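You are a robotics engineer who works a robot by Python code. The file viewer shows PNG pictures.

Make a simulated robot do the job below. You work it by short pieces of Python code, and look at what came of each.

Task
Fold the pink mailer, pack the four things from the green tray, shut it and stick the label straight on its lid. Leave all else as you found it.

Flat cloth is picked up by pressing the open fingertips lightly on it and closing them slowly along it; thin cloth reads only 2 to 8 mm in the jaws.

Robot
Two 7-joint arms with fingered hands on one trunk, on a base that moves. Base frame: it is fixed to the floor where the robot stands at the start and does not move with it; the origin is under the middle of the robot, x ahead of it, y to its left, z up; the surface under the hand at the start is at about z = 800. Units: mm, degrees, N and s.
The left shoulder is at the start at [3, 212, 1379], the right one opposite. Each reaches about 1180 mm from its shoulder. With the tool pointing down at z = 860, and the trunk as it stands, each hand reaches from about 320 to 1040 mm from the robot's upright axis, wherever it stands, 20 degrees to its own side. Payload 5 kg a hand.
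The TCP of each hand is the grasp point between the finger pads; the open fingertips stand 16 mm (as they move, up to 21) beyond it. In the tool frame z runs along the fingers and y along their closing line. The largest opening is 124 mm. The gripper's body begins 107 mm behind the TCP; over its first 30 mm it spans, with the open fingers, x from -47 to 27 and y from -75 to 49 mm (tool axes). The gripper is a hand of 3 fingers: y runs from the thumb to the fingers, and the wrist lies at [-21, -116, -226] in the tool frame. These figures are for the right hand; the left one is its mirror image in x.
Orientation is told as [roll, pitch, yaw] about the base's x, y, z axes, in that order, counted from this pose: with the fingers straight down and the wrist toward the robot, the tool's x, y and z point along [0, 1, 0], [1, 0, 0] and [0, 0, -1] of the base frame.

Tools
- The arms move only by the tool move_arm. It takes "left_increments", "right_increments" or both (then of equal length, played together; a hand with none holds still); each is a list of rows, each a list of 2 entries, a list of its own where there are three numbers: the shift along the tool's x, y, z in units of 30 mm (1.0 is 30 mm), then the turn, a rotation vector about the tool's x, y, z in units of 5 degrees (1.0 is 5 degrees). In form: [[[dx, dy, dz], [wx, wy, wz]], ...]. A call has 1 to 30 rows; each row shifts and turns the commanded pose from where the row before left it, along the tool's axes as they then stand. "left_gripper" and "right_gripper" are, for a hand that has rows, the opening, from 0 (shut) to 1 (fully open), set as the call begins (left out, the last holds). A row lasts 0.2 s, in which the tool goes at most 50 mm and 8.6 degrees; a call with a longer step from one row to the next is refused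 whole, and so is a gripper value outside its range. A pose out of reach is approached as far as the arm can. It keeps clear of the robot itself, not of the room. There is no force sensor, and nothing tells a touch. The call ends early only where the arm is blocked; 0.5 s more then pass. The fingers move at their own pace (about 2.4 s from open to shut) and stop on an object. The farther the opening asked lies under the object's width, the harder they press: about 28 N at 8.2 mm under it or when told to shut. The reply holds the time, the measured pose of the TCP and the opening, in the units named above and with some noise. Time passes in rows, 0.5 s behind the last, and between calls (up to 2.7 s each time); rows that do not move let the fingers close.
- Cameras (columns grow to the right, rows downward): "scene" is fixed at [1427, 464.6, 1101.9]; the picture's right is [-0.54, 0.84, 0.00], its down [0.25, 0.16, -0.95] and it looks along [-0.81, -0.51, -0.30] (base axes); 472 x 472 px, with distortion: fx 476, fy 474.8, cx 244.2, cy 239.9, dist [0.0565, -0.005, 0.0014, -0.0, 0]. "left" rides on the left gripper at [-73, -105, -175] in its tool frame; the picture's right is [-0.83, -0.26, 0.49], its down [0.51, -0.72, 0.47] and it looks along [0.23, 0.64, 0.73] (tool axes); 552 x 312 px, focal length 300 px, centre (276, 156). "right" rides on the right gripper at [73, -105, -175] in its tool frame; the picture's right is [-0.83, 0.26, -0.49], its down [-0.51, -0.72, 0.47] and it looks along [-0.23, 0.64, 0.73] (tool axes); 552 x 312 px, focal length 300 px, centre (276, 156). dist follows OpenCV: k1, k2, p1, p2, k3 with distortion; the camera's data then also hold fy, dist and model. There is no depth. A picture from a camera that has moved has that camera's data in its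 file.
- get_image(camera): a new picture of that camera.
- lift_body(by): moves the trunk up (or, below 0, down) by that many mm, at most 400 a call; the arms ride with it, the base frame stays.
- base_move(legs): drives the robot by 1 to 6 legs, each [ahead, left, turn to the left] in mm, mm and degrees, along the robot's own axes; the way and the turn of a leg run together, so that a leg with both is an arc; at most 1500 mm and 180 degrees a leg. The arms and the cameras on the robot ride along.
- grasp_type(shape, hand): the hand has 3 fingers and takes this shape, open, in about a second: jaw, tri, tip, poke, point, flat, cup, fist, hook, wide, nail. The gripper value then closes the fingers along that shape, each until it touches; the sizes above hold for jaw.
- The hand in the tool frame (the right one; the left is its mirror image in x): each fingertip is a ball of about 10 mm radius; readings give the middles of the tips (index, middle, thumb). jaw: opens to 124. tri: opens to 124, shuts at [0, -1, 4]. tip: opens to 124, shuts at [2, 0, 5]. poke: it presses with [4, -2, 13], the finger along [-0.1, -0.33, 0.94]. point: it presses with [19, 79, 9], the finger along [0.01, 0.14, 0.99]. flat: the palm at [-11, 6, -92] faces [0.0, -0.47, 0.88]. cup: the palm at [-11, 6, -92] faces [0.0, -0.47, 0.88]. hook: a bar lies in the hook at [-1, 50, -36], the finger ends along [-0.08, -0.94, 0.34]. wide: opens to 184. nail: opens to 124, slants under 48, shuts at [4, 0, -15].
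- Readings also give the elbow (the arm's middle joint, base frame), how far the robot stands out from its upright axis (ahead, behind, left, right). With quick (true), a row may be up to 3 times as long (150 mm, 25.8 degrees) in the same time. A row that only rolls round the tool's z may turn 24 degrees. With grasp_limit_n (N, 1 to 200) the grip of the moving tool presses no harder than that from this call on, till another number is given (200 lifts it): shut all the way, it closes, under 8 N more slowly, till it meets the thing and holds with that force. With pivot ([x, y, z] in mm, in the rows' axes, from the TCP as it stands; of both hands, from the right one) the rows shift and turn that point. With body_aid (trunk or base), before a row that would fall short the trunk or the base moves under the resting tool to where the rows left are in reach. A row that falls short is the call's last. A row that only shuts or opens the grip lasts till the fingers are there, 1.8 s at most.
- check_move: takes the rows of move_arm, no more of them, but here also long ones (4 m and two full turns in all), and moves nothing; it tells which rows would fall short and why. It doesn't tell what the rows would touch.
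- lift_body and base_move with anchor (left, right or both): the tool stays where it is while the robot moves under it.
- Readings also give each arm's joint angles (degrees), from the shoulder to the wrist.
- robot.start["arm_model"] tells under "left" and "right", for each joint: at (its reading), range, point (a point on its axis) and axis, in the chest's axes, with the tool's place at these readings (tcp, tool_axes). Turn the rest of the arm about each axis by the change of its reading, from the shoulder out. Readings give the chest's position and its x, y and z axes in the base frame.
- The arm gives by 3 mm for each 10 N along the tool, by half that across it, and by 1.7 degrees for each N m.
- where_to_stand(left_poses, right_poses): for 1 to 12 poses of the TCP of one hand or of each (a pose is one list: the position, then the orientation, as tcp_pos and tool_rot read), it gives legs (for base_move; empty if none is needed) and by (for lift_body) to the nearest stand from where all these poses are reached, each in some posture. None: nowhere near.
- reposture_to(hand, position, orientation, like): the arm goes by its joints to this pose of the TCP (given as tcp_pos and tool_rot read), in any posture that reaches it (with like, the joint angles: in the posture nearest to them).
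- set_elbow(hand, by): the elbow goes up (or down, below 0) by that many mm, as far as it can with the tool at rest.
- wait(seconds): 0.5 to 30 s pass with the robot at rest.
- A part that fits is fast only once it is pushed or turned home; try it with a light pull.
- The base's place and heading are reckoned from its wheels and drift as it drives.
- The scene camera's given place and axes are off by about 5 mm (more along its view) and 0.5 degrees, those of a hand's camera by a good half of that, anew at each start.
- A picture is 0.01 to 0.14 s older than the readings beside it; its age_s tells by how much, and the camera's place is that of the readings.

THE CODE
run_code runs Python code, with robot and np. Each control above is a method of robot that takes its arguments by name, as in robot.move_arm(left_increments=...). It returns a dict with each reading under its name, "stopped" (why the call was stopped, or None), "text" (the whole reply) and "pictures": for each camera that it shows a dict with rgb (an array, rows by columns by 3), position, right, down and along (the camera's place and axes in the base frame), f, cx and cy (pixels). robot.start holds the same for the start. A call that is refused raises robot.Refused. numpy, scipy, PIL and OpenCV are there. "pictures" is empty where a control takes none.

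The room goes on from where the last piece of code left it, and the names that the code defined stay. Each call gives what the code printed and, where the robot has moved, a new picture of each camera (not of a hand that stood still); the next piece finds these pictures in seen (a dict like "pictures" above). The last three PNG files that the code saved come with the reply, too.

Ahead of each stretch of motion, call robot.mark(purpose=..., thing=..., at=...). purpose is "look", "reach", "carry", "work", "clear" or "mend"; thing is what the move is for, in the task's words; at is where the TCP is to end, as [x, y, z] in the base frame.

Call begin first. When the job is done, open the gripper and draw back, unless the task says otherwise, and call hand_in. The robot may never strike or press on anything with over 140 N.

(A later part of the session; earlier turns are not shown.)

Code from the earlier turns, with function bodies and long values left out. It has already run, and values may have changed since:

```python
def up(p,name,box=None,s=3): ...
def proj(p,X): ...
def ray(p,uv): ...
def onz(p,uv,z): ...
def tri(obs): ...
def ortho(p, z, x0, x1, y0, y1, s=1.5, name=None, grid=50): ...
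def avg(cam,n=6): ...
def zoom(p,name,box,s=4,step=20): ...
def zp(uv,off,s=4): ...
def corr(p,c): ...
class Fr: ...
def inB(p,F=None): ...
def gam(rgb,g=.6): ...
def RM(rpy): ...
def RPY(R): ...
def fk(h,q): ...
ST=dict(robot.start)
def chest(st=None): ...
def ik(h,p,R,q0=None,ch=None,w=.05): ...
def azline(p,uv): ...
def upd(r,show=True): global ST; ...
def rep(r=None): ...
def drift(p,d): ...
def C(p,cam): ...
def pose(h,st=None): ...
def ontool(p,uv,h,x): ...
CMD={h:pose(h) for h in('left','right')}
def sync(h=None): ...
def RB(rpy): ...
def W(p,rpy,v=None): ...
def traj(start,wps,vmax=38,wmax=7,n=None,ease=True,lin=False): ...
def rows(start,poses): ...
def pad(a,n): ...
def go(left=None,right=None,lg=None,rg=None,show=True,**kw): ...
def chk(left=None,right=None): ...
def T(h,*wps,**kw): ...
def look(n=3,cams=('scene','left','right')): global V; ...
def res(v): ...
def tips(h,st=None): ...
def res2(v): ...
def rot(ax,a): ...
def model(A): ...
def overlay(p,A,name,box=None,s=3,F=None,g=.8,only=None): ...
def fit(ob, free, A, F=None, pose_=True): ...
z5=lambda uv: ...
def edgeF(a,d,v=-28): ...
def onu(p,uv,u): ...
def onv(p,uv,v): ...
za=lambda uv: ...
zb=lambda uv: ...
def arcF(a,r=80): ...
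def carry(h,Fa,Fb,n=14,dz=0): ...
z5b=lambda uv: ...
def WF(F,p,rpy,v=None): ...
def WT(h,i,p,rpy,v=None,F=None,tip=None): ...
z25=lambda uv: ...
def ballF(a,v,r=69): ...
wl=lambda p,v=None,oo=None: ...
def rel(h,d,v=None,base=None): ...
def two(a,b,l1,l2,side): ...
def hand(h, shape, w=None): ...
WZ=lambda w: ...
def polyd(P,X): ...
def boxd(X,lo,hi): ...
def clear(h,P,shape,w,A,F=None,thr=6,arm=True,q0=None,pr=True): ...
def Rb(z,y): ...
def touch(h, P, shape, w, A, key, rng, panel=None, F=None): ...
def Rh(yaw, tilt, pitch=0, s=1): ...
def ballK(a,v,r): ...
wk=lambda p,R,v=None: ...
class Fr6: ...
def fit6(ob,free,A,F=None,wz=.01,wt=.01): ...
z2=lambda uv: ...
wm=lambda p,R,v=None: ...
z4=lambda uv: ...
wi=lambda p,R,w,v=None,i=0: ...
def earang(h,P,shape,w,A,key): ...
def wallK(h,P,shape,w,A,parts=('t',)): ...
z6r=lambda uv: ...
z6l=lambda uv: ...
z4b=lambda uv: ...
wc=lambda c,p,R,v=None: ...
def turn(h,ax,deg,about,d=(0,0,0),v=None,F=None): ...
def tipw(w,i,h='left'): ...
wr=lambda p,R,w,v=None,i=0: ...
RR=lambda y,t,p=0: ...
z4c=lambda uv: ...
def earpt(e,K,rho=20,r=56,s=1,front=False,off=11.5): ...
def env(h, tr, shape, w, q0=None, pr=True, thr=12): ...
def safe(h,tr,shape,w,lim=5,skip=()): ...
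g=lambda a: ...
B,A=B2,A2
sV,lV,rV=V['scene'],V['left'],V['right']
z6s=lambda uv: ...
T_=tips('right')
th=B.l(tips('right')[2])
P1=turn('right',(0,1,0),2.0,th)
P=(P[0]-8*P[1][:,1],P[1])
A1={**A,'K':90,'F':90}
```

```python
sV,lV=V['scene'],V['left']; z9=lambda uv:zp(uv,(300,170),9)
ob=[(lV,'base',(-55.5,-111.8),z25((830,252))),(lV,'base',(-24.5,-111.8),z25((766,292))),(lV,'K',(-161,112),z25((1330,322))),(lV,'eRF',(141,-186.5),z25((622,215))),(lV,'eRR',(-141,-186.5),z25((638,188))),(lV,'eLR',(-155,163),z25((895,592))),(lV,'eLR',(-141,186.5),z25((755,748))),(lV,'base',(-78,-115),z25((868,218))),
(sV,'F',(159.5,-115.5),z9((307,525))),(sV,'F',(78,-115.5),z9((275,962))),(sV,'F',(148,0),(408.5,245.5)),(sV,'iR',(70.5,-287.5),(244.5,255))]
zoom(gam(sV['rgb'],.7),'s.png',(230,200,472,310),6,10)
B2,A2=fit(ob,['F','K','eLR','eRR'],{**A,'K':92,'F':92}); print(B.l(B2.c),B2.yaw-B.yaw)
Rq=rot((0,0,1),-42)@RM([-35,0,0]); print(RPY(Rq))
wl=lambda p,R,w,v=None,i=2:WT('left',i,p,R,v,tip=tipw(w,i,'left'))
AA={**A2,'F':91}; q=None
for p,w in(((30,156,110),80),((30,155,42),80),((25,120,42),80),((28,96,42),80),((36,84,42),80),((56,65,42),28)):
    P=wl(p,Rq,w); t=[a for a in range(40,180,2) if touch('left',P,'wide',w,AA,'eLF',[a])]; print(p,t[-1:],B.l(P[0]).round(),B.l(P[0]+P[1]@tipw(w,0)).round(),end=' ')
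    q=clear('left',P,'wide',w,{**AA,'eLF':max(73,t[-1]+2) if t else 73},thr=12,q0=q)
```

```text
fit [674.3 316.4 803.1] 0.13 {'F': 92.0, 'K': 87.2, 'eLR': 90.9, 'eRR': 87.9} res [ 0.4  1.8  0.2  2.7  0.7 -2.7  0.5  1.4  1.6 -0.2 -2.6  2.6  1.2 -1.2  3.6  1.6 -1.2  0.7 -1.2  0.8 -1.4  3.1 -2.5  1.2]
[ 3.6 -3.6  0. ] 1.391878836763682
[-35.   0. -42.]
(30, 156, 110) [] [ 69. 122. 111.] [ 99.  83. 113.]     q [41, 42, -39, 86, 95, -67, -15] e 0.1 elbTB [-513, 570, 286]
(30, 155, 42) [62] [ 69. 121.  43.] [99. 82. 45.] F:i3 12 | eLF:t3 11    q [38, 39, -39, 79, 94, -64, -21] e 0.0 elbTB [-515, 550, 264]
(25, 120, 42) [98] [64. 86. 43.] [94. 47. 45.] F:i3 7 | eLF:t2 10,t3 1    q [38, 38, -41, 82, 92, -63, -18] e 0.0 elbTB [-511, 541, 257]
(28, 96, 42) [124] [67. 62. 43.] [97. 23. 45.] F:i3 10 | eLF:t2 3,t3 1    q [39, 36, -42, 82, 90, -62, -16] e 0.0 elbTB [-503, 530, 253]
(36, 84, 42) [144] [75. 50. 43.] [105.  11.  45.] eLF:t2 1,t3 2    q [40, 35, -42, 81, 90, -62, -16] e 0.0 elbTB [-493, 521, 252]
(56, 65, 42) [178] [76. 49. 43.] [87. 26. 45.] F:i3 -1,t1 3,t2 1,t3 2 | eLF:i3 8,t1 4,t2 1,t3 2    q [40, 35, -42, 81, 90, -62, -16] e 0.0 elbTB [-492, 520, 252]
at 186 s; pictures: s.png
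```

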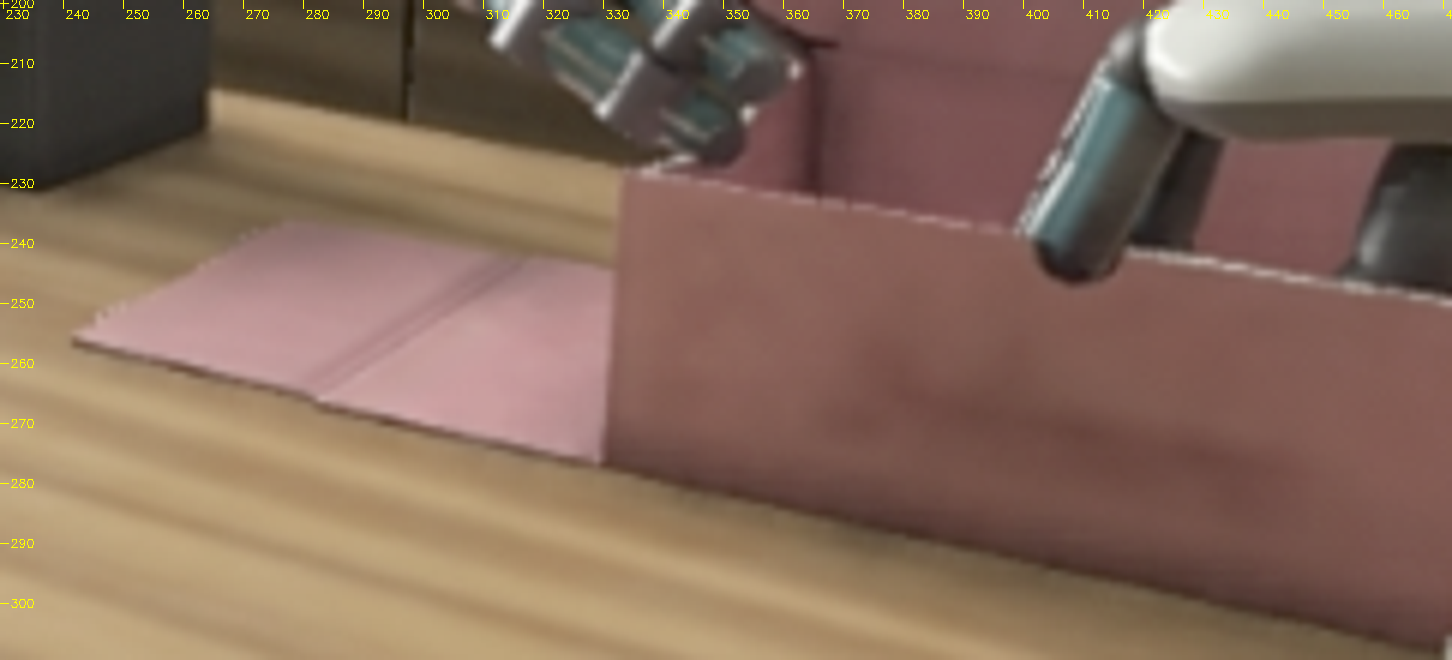

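```python
B,A=B2,A2; A.update(K=90,F=91,eRF=87)
th=B.l(tips('right')[2]); Pr=turn('right',(0,1,0),1.8,th)
Pl=[W((24,18,60),(0,-18,-88),22),W((40,60,118),(-14,-12,-72),40),wl((30,158,118),Rq,80,40),wl((30,156,54),Rq,80,20)]
tl=T('left',*Pl); safe('left',tl,'wide',80); q=None
for k,P in enumerate(tl):
    print(k,B.l(P[0]).round(),end=' '); q=clear('left',P,'wide',min(80,max(0,15*(k-2))),A,thr=8,q0=q,arm=False)
robot.mark(purpose='work',thing='walls of the pink mailer (hold upright)',at=Pr[0].tolist())
go(None,T('right',Pr,n=1),show=False)
robot.mark(purpose='reach',thing='left front ear of the pink mailer',at=tl[-1][0].tolist())
go(tl[:2],show=False)
go(tl[2:],lg=80/184,grasp_limit_n=8)
look(3)
overlay(V['left'],A,'l.png',s=2.5,g=.7); overlay(V['scene'],A,'s.png',box=(280,160,472,310),s=6)
print(B.l(tips('right')),ST['right_fingertips'],B.l(tips('left')))
```

```text
left {} q [38, 40, -39, 81, 93, -64, -19]
0 [21. 15. 19.] base:i3 7,m3 7,t3 -1 | wL:cam -4 | table:t3 3    
1 [22. 16. 40.] wL:cam -8    
2 [24. 18. 61.] wL:cam -11    
3 [28. 29. 86.]     
4 [ 35.  47. 110.]     
5 [ 41.  63. 118.]     
6 [ 48.  78. 118.]     
7 [ 55.  94. 119.]     
8 [ 61. 108. 119.]     
9 [ 66. 119. 119.]     
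10 [ 69. 124. 119.]     
11 [ 69. 124. 114.]     
12 [ 69. 124.  95.]     
13 [ 69. 123.  69.]     
14 [ 69. 122.  55.]     
t 190.3 stopped None
left B [ 67.  121.9  54.7] rpy [-35.1  -0.1 -42. ] w 78.9 elb [-334.   458.6  266.2] err [-1.8 -0.2 -0.4]
right B [ -37.6 -101.8   78.4] rpy [ 64.4 -12.2  -9. ] w 96.5 elb [-444.9 -624.7  288.6] err [-0.9 -2.4  3.3]
[[  18.7 -102.7   95. ]
 [  22.7 -111.6   79.1]
 [ -92.8  -89.    64.2]] [[7.5, 58.0, 5.3], [-11.1, 59.9, 5.1], [0.0, -58.2, 4.4]] [[ 97.1  80.8  55.7]
 [110.2  96.7  41.4]
 [ 27.7 154.2  52.1]]
at 190 s; pictures: scene, left, l.png, s.png
```

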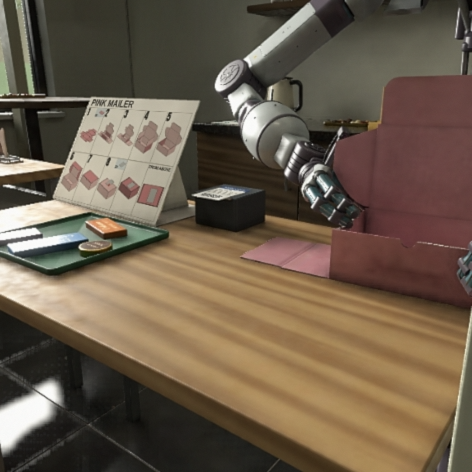

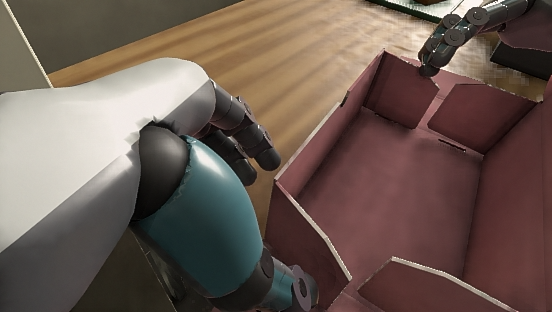

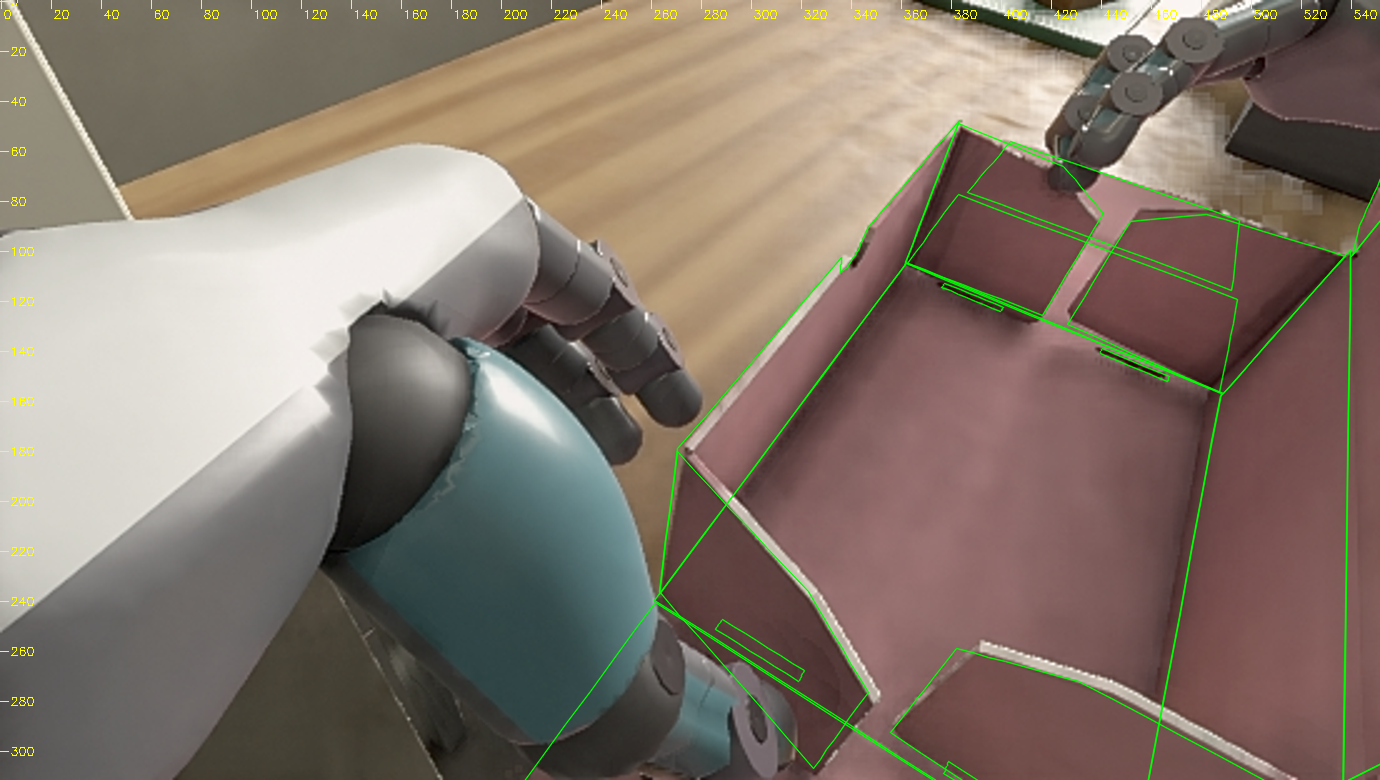

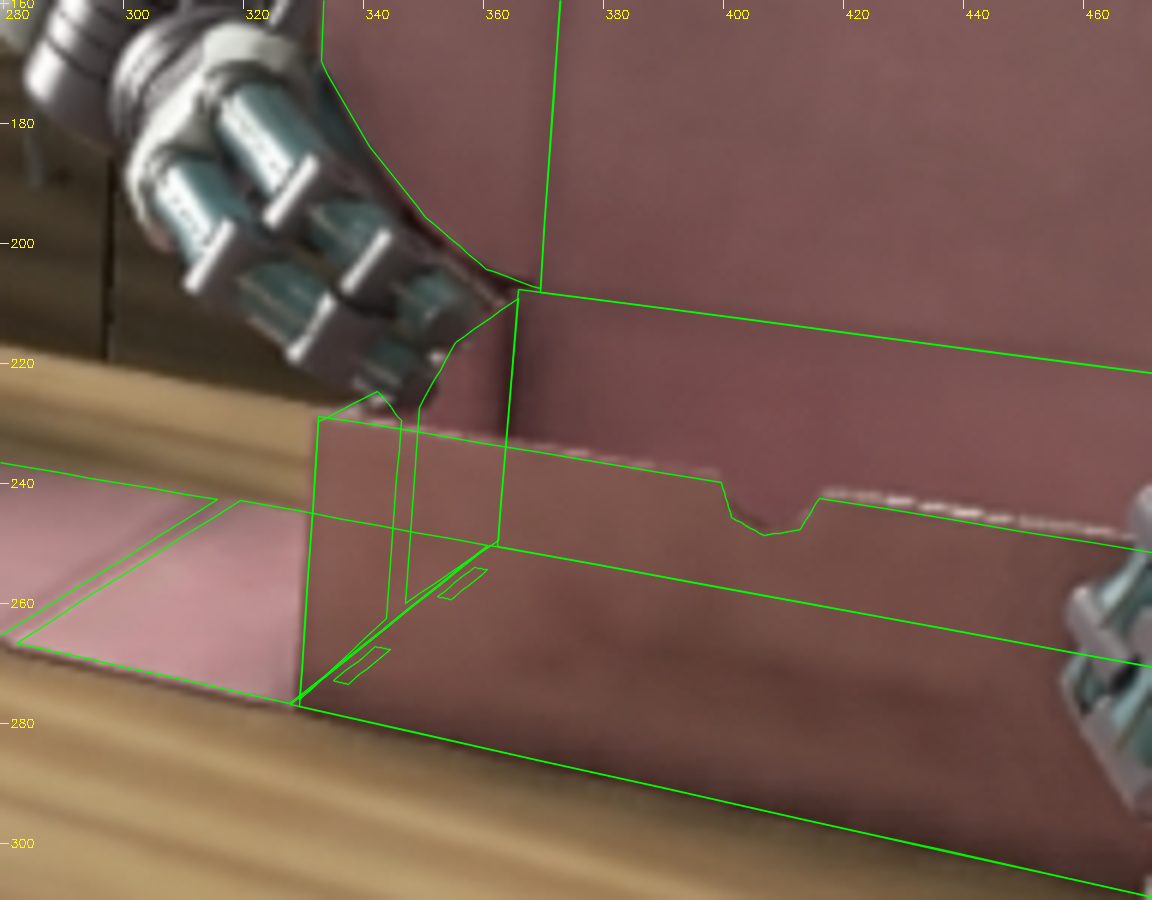

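```python
sV,lV=V['scene'],V['left']
ob=[(lV,'base',(-55.5,-111.8),z25((1168,375))),(lV,'base',(-24.5,-111.8),z25((1098,348))),(lV,'F',(159.5,-114.5),z25((960,124))),(lV,'F',(159.5,114.5),z25((688,452))),(lV,'eRF',(141,-186.5),z25((1100,220))),(lV,'eRR',(-141,-186.5),z25((1138,210))),(lV,'eLR',(-155,163),z25((1115,685))),(lV,'eLR',(-141,186.5),z25((982,645))),(lV,'eLF',(141,186.5),z25((877,697))),(lV,'eLF',(155,163),z25((812,590))),(lV,'K',(-161,-112),z25((1352,252))),
(sV,'F',(159.5,-115.5),z6s((315,415))),(sV,'F',(78,-115.5),z6s((298,706))),(sV,'F',(148,0),z6s((768,530)))]
B2,A2=fit(ob,['F','K','eLR','eRR','eLF','eRF'],A); print(B.l(B2.c),B2.yaw-B.yaw); B,A=B2,A2
Pl=[wl((27,138,54),Rq,80,14),wl((25,118,54),Rq,80,14),wl((27,100,54),Rq,80,12),wl((33,88,54),Rq,80,10)]
tl=T('left',*Pl); safe('left',tl,'wide',80)
robot.mark(purpose='work',thing='left front ear of the pink mailer',at=tl[-1][0].tolist())
go(tl)
look(3,('scene','left'))
overlay(V['left'],{**A,'eLF':135},'l.png',s=2.5,g=.7); overlay(V['scene'],A,'s.png',box=(280,160,472,310),s=6)
print(B.l(tips('right')),ST['right_fingertips'],B.l(tips('left')))
```

```text
fit [673.7 314.9 803.1] 0.99 {'F': 90.9, 'K': 87.6, 'eLR': 91.5, 'eRR': 84.9, 'eLF': 72.2, 'eRF': 93.3} res [-0.5  0.   0.6 -0.1 -1.2 -1.8 -1.1 -0.3 -1.1 -0.6  0.7  0.4 -1.7 -1.   0.6  0.7 -0.2 -0.1  1.8  2.1  2.3 -0.1 -0.5  0.3 -0.8  0.2 -0.8  0.8]
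[-0.6 -1.6  0. ] 0.8629656429408511
left {} q [39, 36, -42, 84, 89, -61, -12]
t 192.2 stopped None
left B [70.6 53.1 56.3] rpy [-35.2  -0.1 -42.2] w 79.1 elb [-315.5  436.2  253.3] err [-1.1 -1.   1.2]
right B [-38.6 -99.7  78.3] rpy [ 64.4 -12.2  -9.9] w 96.5 elb [-449.6 -615.2  288.5] err [-1.  -2.4  3.2]
[[  17.7 -101.4   94.9]
 [  21.6 -110.4   79. ]
 [ -93.6  -86.1   64.1]] [[7.5, 58.0, 5.3], [-11.1, 59.9, 5.1], [0.0, -58.2, 4.4]] [[100.7  11.9  57.3]
 [113.7  27.8  43. ]
 [ 31.4  85.5  53.7]]
at 192 s; pictures: scene, left, l.png, s.png
```

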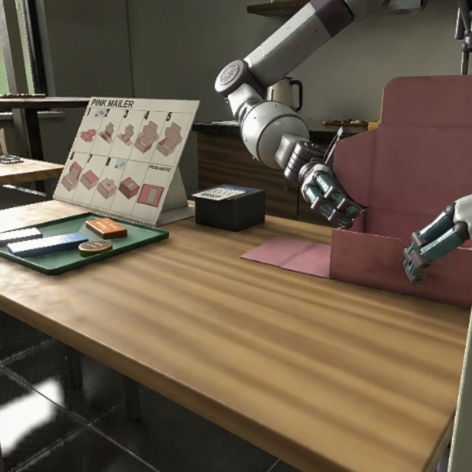

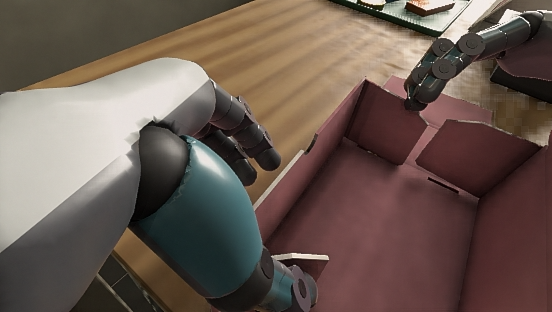

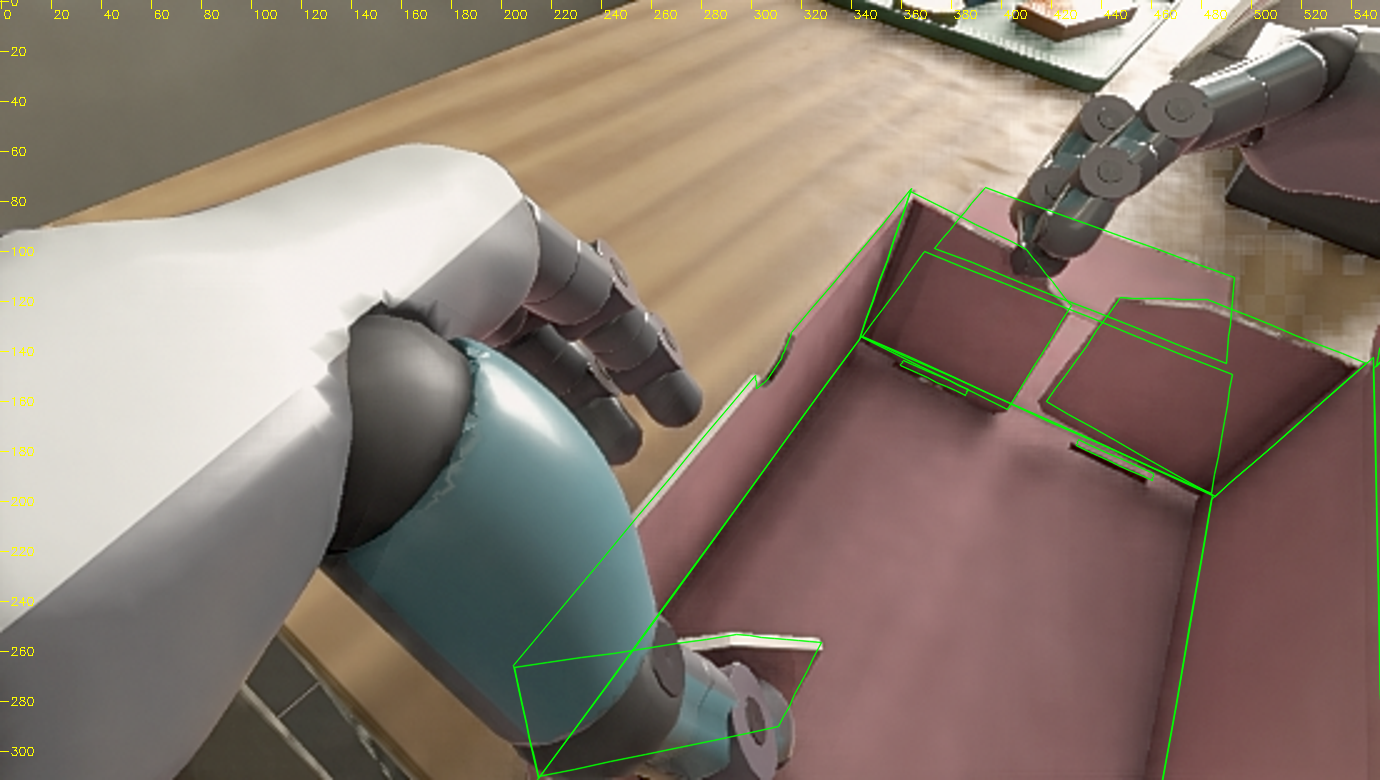

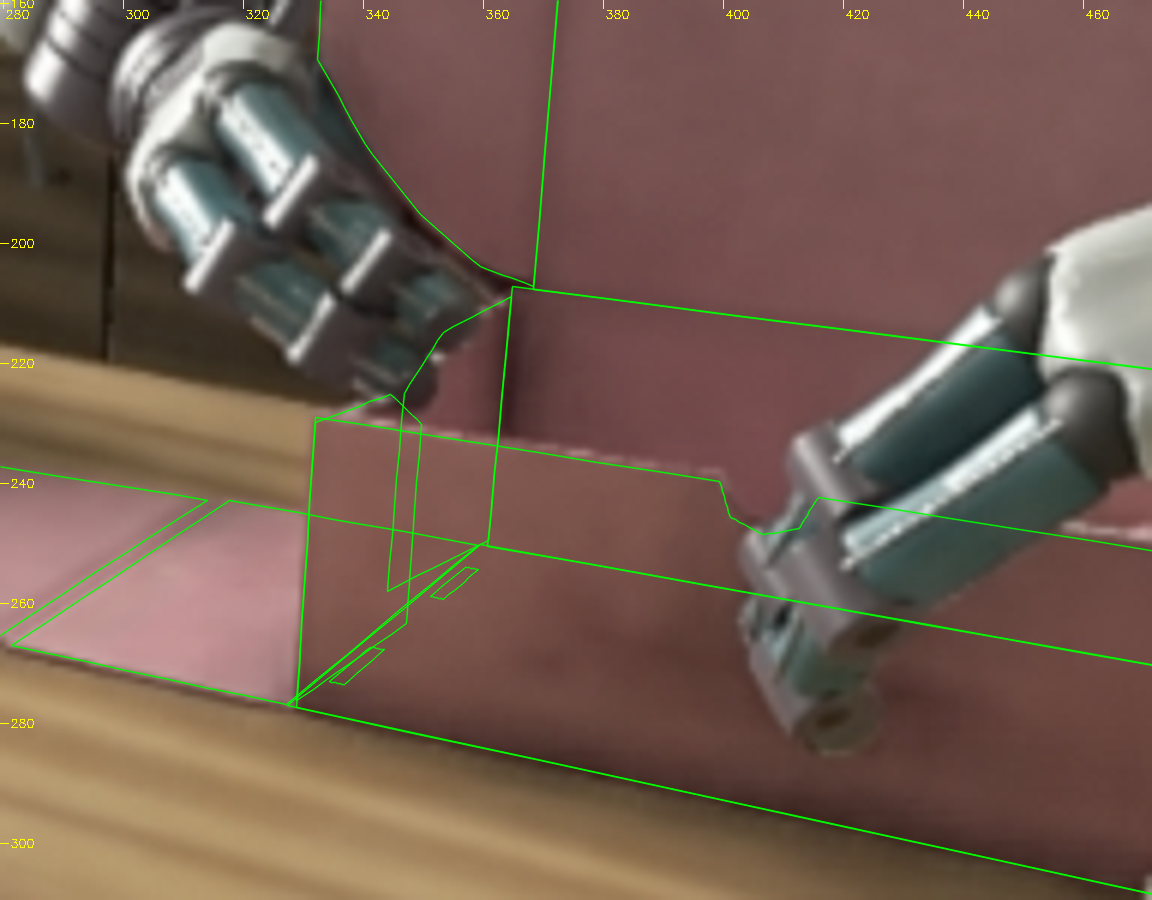

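```python
P=rel('left',(3,0,0)); go([P,P,P,P],lg=42/184,grasp_limit_n=8)
look(3,('scene','left'))
overlay(V['left'],{**A,'eLF':162},'l.png',s=2.5,g=.7); overlay(V['scene'],A,'s.png',box=(280,160,472,310),s=6)
print(B.l(tips('right')),ST['right_fingertips'],B.l(tips('left')))
```

```text
t 194.2 stopped None
left B [73.7 53.  56.4] rpy [-35.1  -0.1 -42. ] w 38.3 elb [-309.3  431.8  252.4] err [-1.1 -1.1  1.3]
right B [-38.4 -99.8  78.3] rpy [ 64.4 -12.2  -9.9] w 96.5 elb [-449.6 -615.2  288.5] err [-0.8 -2.5  3.2]
[[  17.9 -101.5   94.9]
 [  21.8 -110.5   79. ]
 [ -93.4  -86.2   64.1]] [[7.5, 58.0, 5.3], [-11.1, 59.9, 5.1], [0.0, -58.2, 4.4]] [[87.1 29.5 58. ]
 [99.9 43.6 43.4]
 [50.  70.6 55.4]]
at 195 s; pictures: scene, left, l.png, s.png
```

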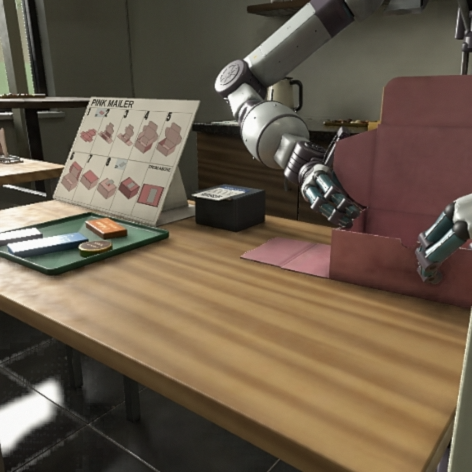

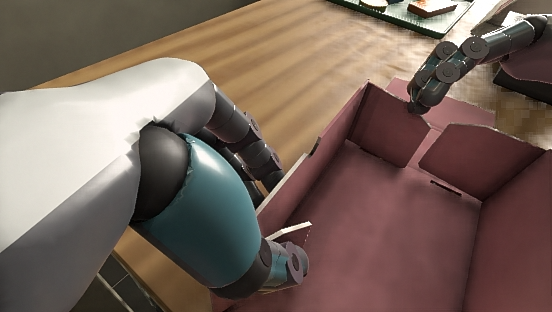

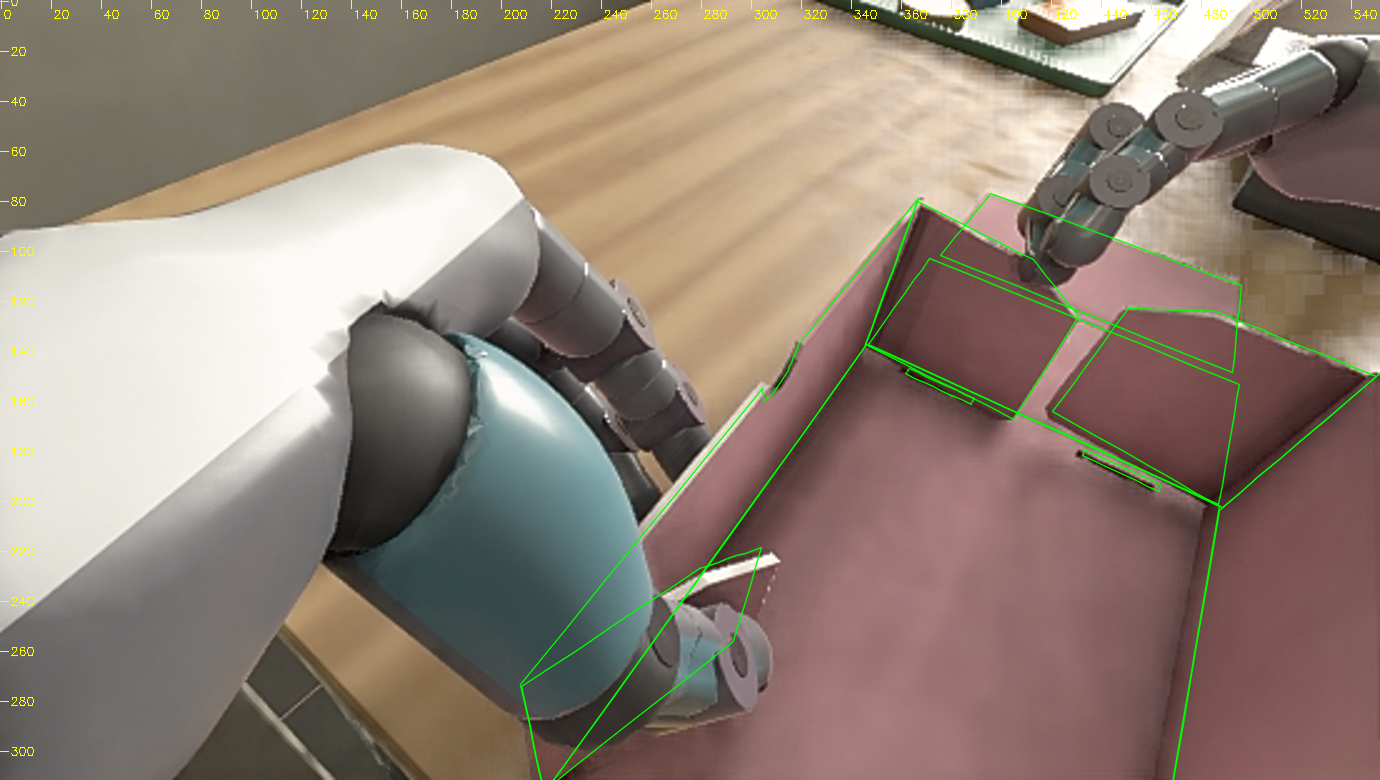

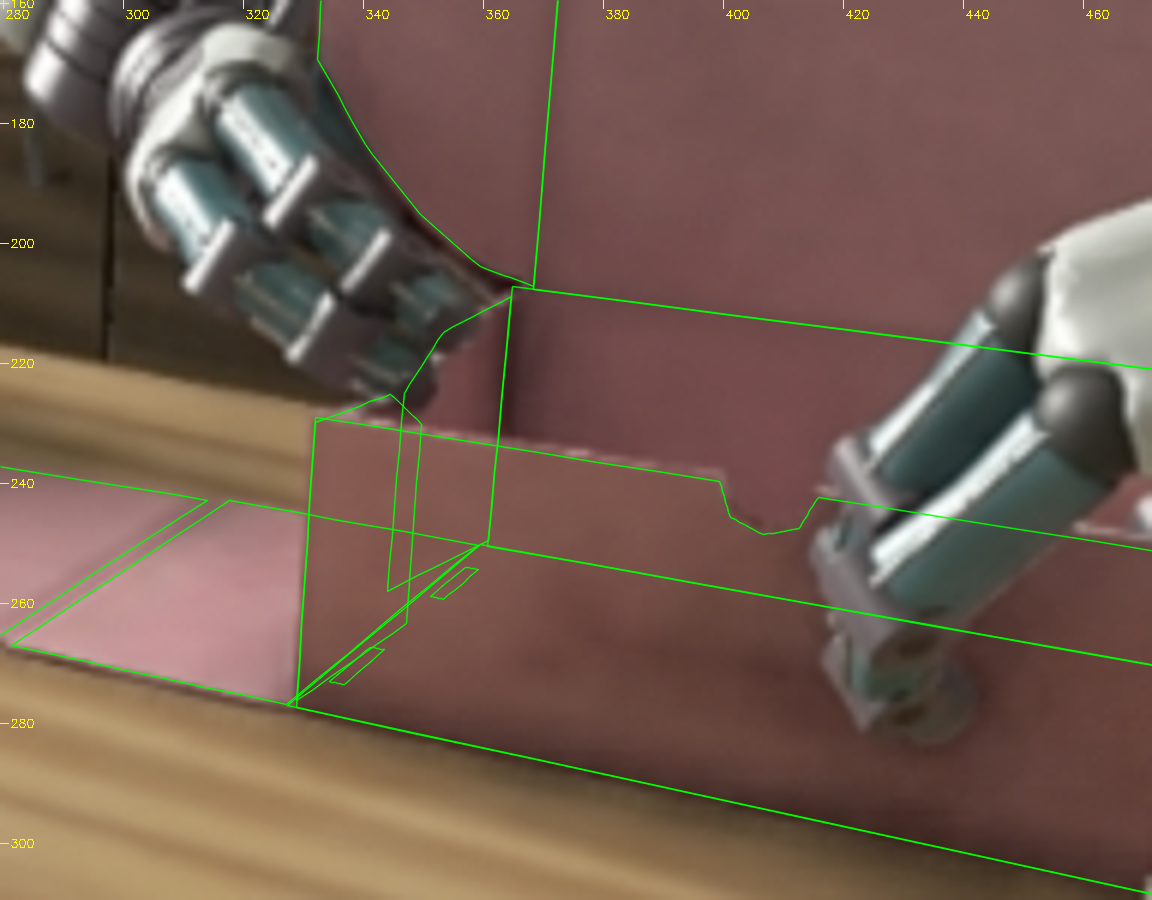

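```python
def tipF(w,h='left'): return np.array([3.5 if h=='left' else -3.5,w/2+9.5,WZ(w)])
def sf(u,s,z,t,yaw=90,w=64,v=None,h='left',tip=None):
    g=1 if h=='left' else -1
    return WT(h,0,(u,g*(117.5+s),z),RM([0,-t,-g*yaw]),v,tip=tipF(w,h) if tip is None else tip)
def flapang(h,P,shape,w,A,inner=0):
    n='L' if h=='left' else 'R'; nm,c,r=hand(h,shape,w); Y=B.l(c@P[1].T+P[0]); best=None
    for a in range(90,-16,-1):
        M=model({**A,'o'+n:a,'i'+n:inner})[0]; d=np.minimum(polyd(M['o'+n],Y),polyd(M['i'+n],Y))-r-1.35
        if d.min()<0: i=int(d.argmin()); return a,nm[i],round(float(np.hypot(abs(Y[i,1])-117.5,Y[i,2])))
def innerang(h,P,shape,w,A,o=90):
    n='L' if h=='left' else 'R'; nm,c,r=hand(h,shape,w); Y=B.l(c@P[1].T+P[0])
    for a in range(180,-1,-1):
        d=polyd(model({**A,'o'+n:o,'i'+n:a})[0]['i'+n],Y)-r-1.35
        if d.min()<0: i=int(d.argmin()); return a,nm[i],round(float(np.hypot(abs(Y[i,1])-112,Y[i,2]-84)))
A.update(eLF=88,oL=-2); q=None
pts=[(-70,150,45,40,62),(-112,140,-10,50,66),(-100,122,-72,55,68),(-40,108,-68,56,72),(-32,114,-30,58,76),(-24,113,15,61,80),(-15,100,62,64,85),(-8,70,106,66,88),(-3,35,128,66,90),(-3,10,134,64,90),(-3,-20,134,60,90),(-3,-43,119,51,90),(-3,-57,96,35,90)]
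for p in pts:
    P=sf(*p); fa=flapang('left',P,'wide',64,A); ia=innerang('left',P,'wide',64,A) if p[1]<12 else None
    th=B.l(P[0]+P[1]@tipw(64,2))-[0,117.5,0]
    print(p,fa,ia,'thumb',th.round(),end=' '); q=clear('left',P,'wide',64,{**A,'oL':min(90,fa[0]+1) if fa else -2,'iL':ia[0]+1 if ia else 0},thr=4,q0=q)
tl=traj(CMD['left'],[wl((38,105,118),Rq,64)]+[sf(*p) for p in pts]); env('left',tl,'wide',64); chk(tl); print(len(tl))
```

```text
(-70, 150, 45, 40, 62) (29, 'i2', 169) None thumb [-104.  207.   -8.] iL:i2 2,m2 4    q [-7, 30, 14, 94, 109, -71, -88] e 0.1 elbTB [-796, 486, 170]
(-112, 140, -10, 50, 66) None None thumb [-138.  190.  -74.]     q [-6, 25, 15, 82, 117, -81, -103] e 0.0 elbTB [-790, 447, 149]
(-100, 122, -72, 55, 68) None None thumb [-122.  167. -140.]     q [2, 22, 12, 65, 117, -88, -113] e 0.0 elbTB [-731, 428, 134]
(-40, 108, -68, 56, 72) (-2, 'm1', 173) None thumb [ -59.  154. -137.] iL:i1 2,i2 3,m1 2,m2 4    q [12, 22, 8, 55, 115, -92, -114] e 0.0 elbTB [-651, 434, 140]
(-32, 114, -30, 58, 76) (13, 'i1', 142) None thumb [ -47.  159. -101.] iL:i1 2,i2 2    q [14, 23, 7, 56, 117, -96, -111] e 0.0 elbTB [-636, 446, 148]
(-24, 113, 15, 61, 80) (28, 'i1', 156) None thumb [-35. 155. -58.] iL:i1 1,i2 2    q [16, 24, 6, 58, 119, -99, -107] e 0.0 elbTB [-622, 452, 154]
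(-15, 100, 62, 64, 85) (43, 'i1', 172) None thumb [-22. 139. -14.] iL:i1 2,i2 3    q [19, 24, 5, 59, 121, -102, -102] e 0.0 elbTB [-603, 453, 159]
(-8, 70, 106, 66, 88) (62, 'i3', 127) None thumb [-13. 106.  29.] iL:i2 3,i3 3,m3 4    q [20, 23, 4, 65, 123, -101, -96] e 0.0 elbTB [-597, 444, 156]
(-3, 35, 128, 66, 90) (80, 'i3', 133) None thumb [-7. 71. 51.] iL:i3 4,m3 4    q [20, 21, 3, 69, 123, -100, -93] e 0.0 elbTB [-592, 432, 152]
(-3, 10, 134, 64, 90) (90, 'i3', 134) (2, 'i3', 52) thumb [-6. 49. 58.] iL:i3 2,m3 2    q [19, 21, 2, 73, 121, -97, -92] e 0.0 elbTB [-597, 426, 148]
(-3, -20, 134, 60, 90) (90, 'm2', 163) (36, 'i3', 52) thumb [-7. 24. 61.] iL:i3 1,m3 1    q [18, 20, 0, 77, 117, -93, -90] e 0.0 elbTB [-601, 422, 145]
(-3, -43, 119, 51, 90) (90, 'i1', 173) (66, 'i3', 51) thumb [-6. 12. 54.] eLF:t3 3 | eLR:t3 2 | oL:t3 -3 | iL:i3 1,m3 1    q [18, 22, -3, 82, 110, -89, -87] e 0.0 elbTB [-605, 431, 148]
(-3, -57, 96, 35, 90) (90, 'i1', 171) (94, 'i3', 53) thumb [-6. 14. 49.] oL:t3 -0 | iL:i3 2,m3 2    q [19, 25, -8, 90, 97, -85, -79] e 0.0 elbTB [-603, 454, 159]
left {} q [21, 34, -19, 90, 107, -75, -81]
every row is in reach
left fingertips at the last pose, as now bent (base frame): [[656.0, 386.0, 890.0], [680.0, 387.0, 889.0], [663.0, 435.0, 857.0]]
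27
at 195 s; pictures: scene
```

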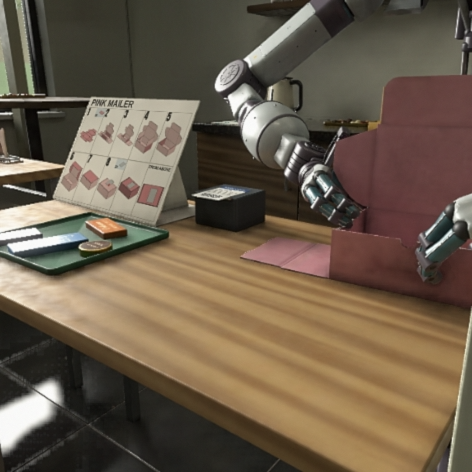

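```python
P=rel('left',(3.5,0,0)); go([P,P],lg=30/184,grasp_limit_n=8,show=False); print(B.l(tips('left')))
Pl=[rel('left',(-2,8,30),18),W((66,100,122),Rq,30),sf(-10,90,112,26,55),sf(-85,150,60,40,62),sf(-114,140,-10,50,66),sf(-104,122,-76,55,68),sf(-42,108,-74,56,72,v=26)]
tl=T('left',*Pl); safe('left',tl,'wide',64); q=None; bad=0
for k,P in enumerate(tl):
    print(k,B.l(P[0]).round(),end=' '); q=clear('left',P,'wide',min(64,30+15*k),{**A,'eLF':(160,140,130,120)[k] if k<4 else 88},thr=8,q0=q,arm=False)
```

```text
[[ 87.8  31.1  57.8]
 [100.1  47.1  44.1]
 [ 60.1  66.5  54.8]]
left {} q [12, 28, -6, 54, 128, -86, -119]
0 [78. 55. 63.] F:i3 2,t2 -1,t3 0 | eLF:t2 -9,t3 -10    
1 [77. 60. 80.] F:i3 7 | eLF:t2 7,t3 -11    
2 [ 74.  72. 101.]     
3 [ 67.  96. 121.]     
4 [ 59. 117. 122.]     
5 [ 47. 138. 120.]     
6 [ 32. 160. 117.]     
7 [ 14. 182. 113.]     
8 [ -4. 203. 107.]     
9 [-23. 225. 101.]     
10 [-43. 246.  93.]     
11 [-68. 271.  76.]     
12 [-92. 291.  52.]     
13 [-110.  295.   26.]     
14 [-124.  290.   -8.]     
15 [-129.  282.  -44.]     
16 [-125.  271.  -88.]     
17 [-116.  262. -108.]     
18 [ -98.  256. -108.]     
19 [ -70.  251. -107.] iL:m1 6,m2 8    
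20 [ -53.  249. -106.] iL:i1 6,i2 6,m1 5,m2 7
at 196 s; pictures: scene, left
```

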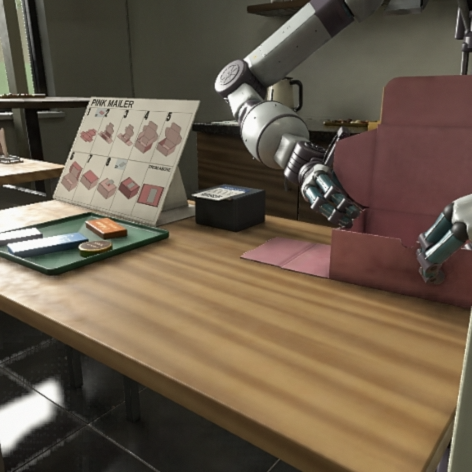

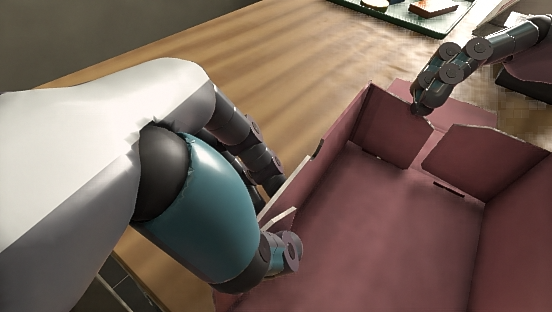

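```python
Pl[-2]=sf(-104,122,-84,55,68); Pl[-1]=sf(-42,108,-82,56,72,v=26)
tl=[rel('left',(-1,1,0))[:2],rel('left',(-3,3,3))[:2]]; tl+=traj(tl[-1],[rel('left',(-4,12,30),18)]+Pl[1:]); safe('left',tl,'wide',64)
robot.mark(purpose='reach',thing='left side flap of the pink mailer',at=tl[-1][0].tolist())
go(tl,lg=64/184)
look(3)
overlay(V['left'],A,'l.png',s=2.5,g=.6); overlay(V['scene'],A,'s.png',box=(280,160,472,310),s=6)
print(B.l(tips('right')),B.l(tips('left')),ST['left_joint angles'])
```

```text
left {} q [13, 28, -6, 52, 128, -87, -120]
t 201.0 stopped None
left B [ -56.1  247.2 -113.6] rpy [ -0.4 -56.  -71.8] w 64.3 elb [-468.3  402.4  163. ] err [-2.7 -2.1  0.9]
right B [-38.5 -99.8  78. ] rpy [ 64.4 -12.2  -9.9] w 96.6 elb [-454.6 -615.4  288.3] err [-0.9 -2.5  2.9]
[[  17.8 -101.5   94.6]
 [  21.7 -110.5   78.7]
 [ -93.5  -86.2   63.8]] [[ -55.2  218.2  -81.8]
 [ -32.4  225.7  -81.7]
 [ -62.4  267.5 -151.5]] [13.0, 29.3, -8.8, 53.2, 130.9, -85.5, -119.9]
at 201 s; pictures: scene, left, l.png, s.png
```

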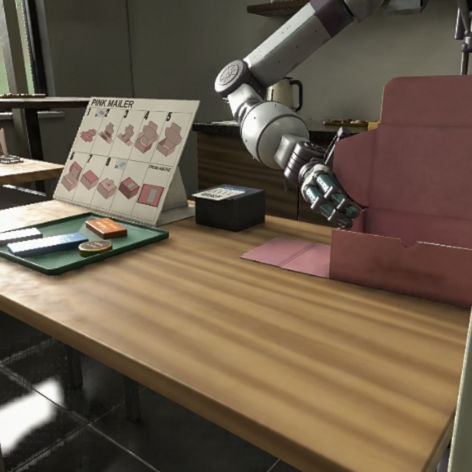

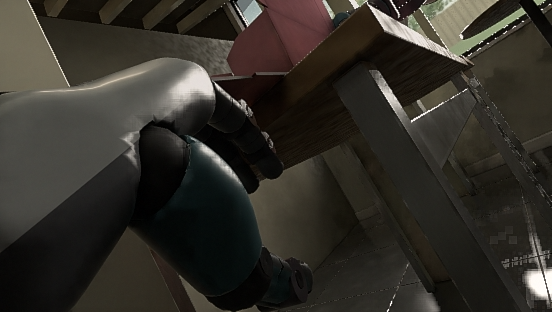

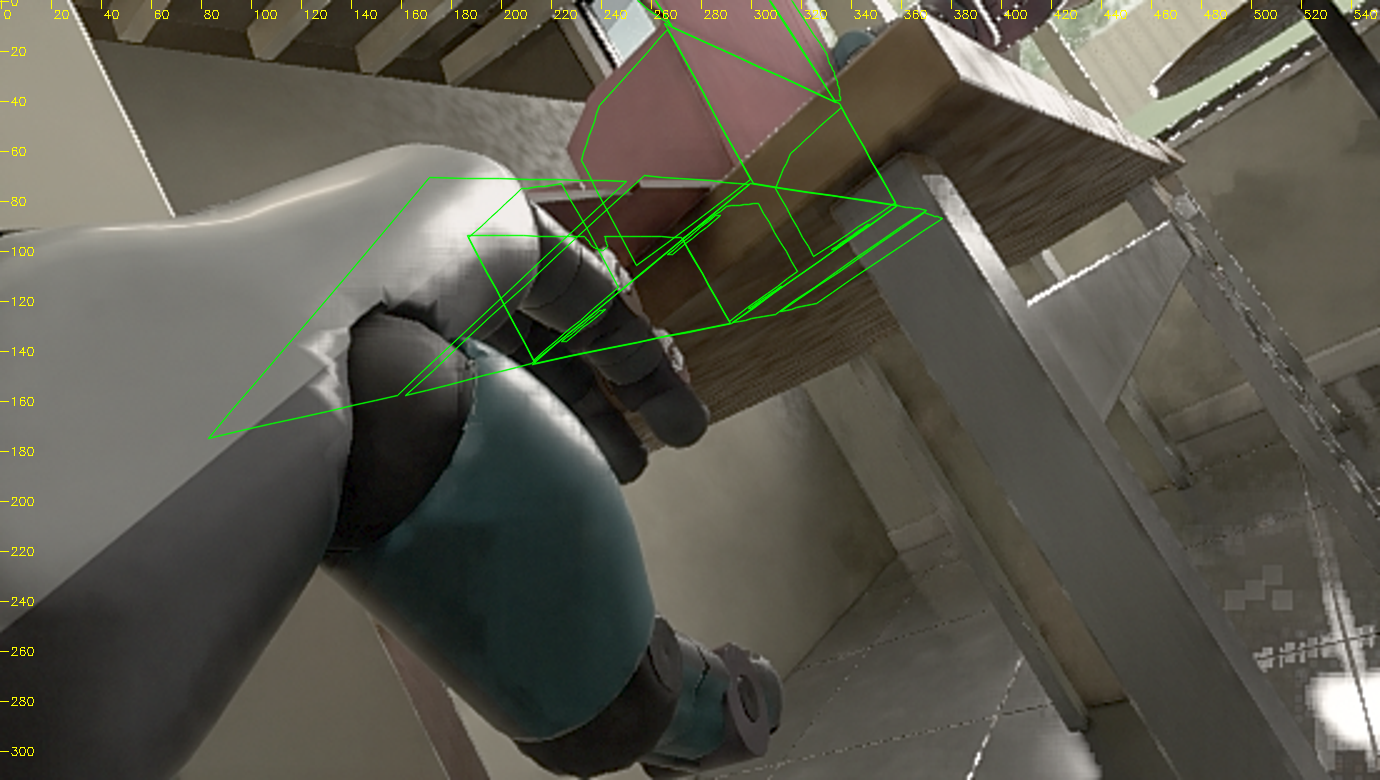

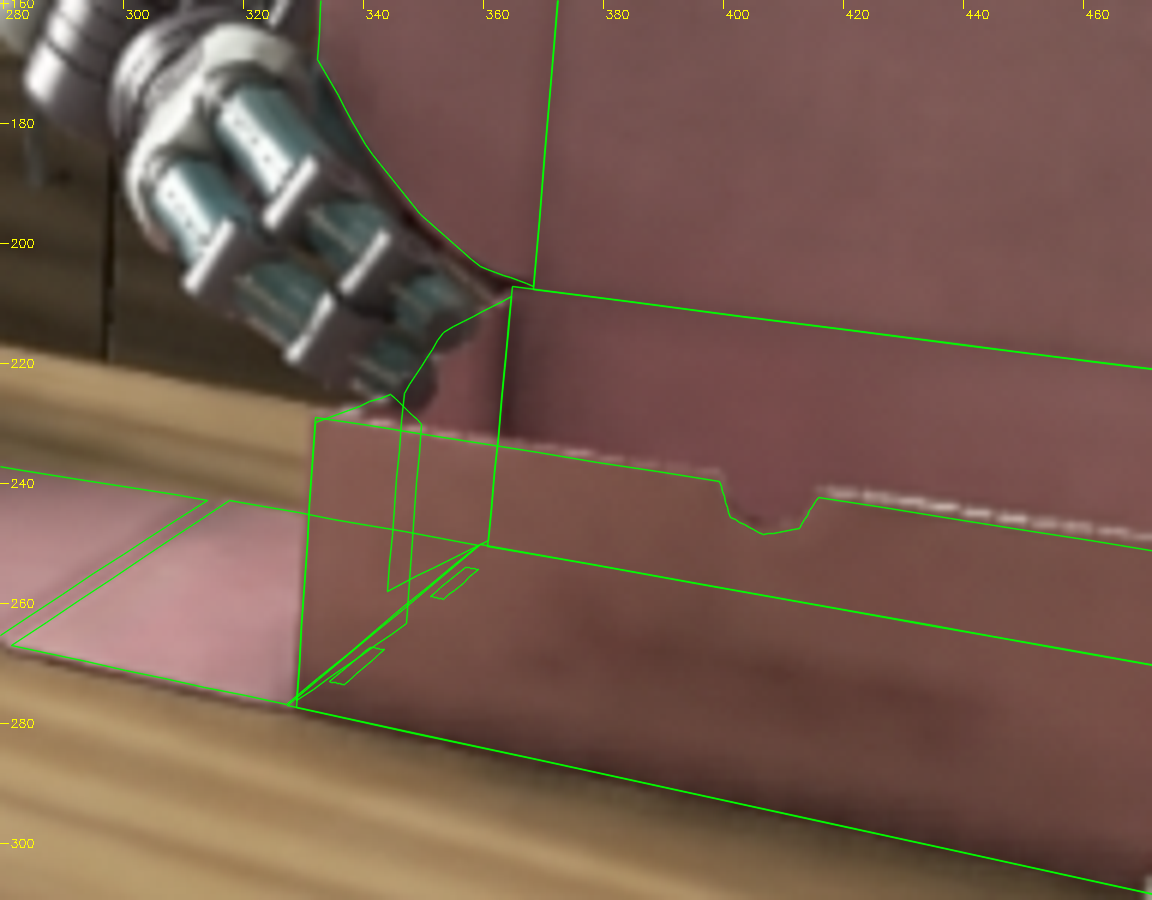

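```python
Pl=[sf(-32,114,-30,58,76,v=24),sf(-24,113,15,61,80,v=22),sf(-15,100,62,64,85,v=22)]
tl=T('left',*Pl); safe('left',tl,'wide',64)
robot.mark(purpose='work',thing='left side wall of the pink mailer',at=tl[-1][0].tolist())
go(tl)
look(3)
A1={**A,'oL':43}
overlay(V['left'],A1,'l.png',s=2.5,g=.6); overlay(V['scene'],A1,'s.png',box=(230,60,472,310),s=4); overlay(V['right'],A1,'r.png',s=2)
print(B.l(tips('right')),B.l(tips('left')),ST['left_joint angles'])
```

```text
left {} q [19, 32, -11, 60, 136, -95, -107]
t 203.1 stopped None
left B [-22.1 239.1  27.2] rpy [ -0.  -64.1 -85.1] w 63.9 elb [-428.   424.5  187.7] err [-1.8  0.6  1. ]
right B [ -37.  -100.6   77.8] rpy [ 64.5 -12.1 -10.3] w 97.3 elb [-452.9 -615.6  288.1] err [ 0.6 -3.4  2.7]
[[  19.3 -102.7   94.3]
 [  25.9 -114.3   78.7]
 [ -91.9  -86.6   63.7]] [[-28.2 215.4  62.6]
 [ -4.1 218.7  62.2]
 [-23.1 254.8 -13.3]] [19.1, 32.5, -10.3, 60.6, 135.7, -94.9, -107.1]
at 203 s; pictures: scene, left, l.png, s.png, r.png
```

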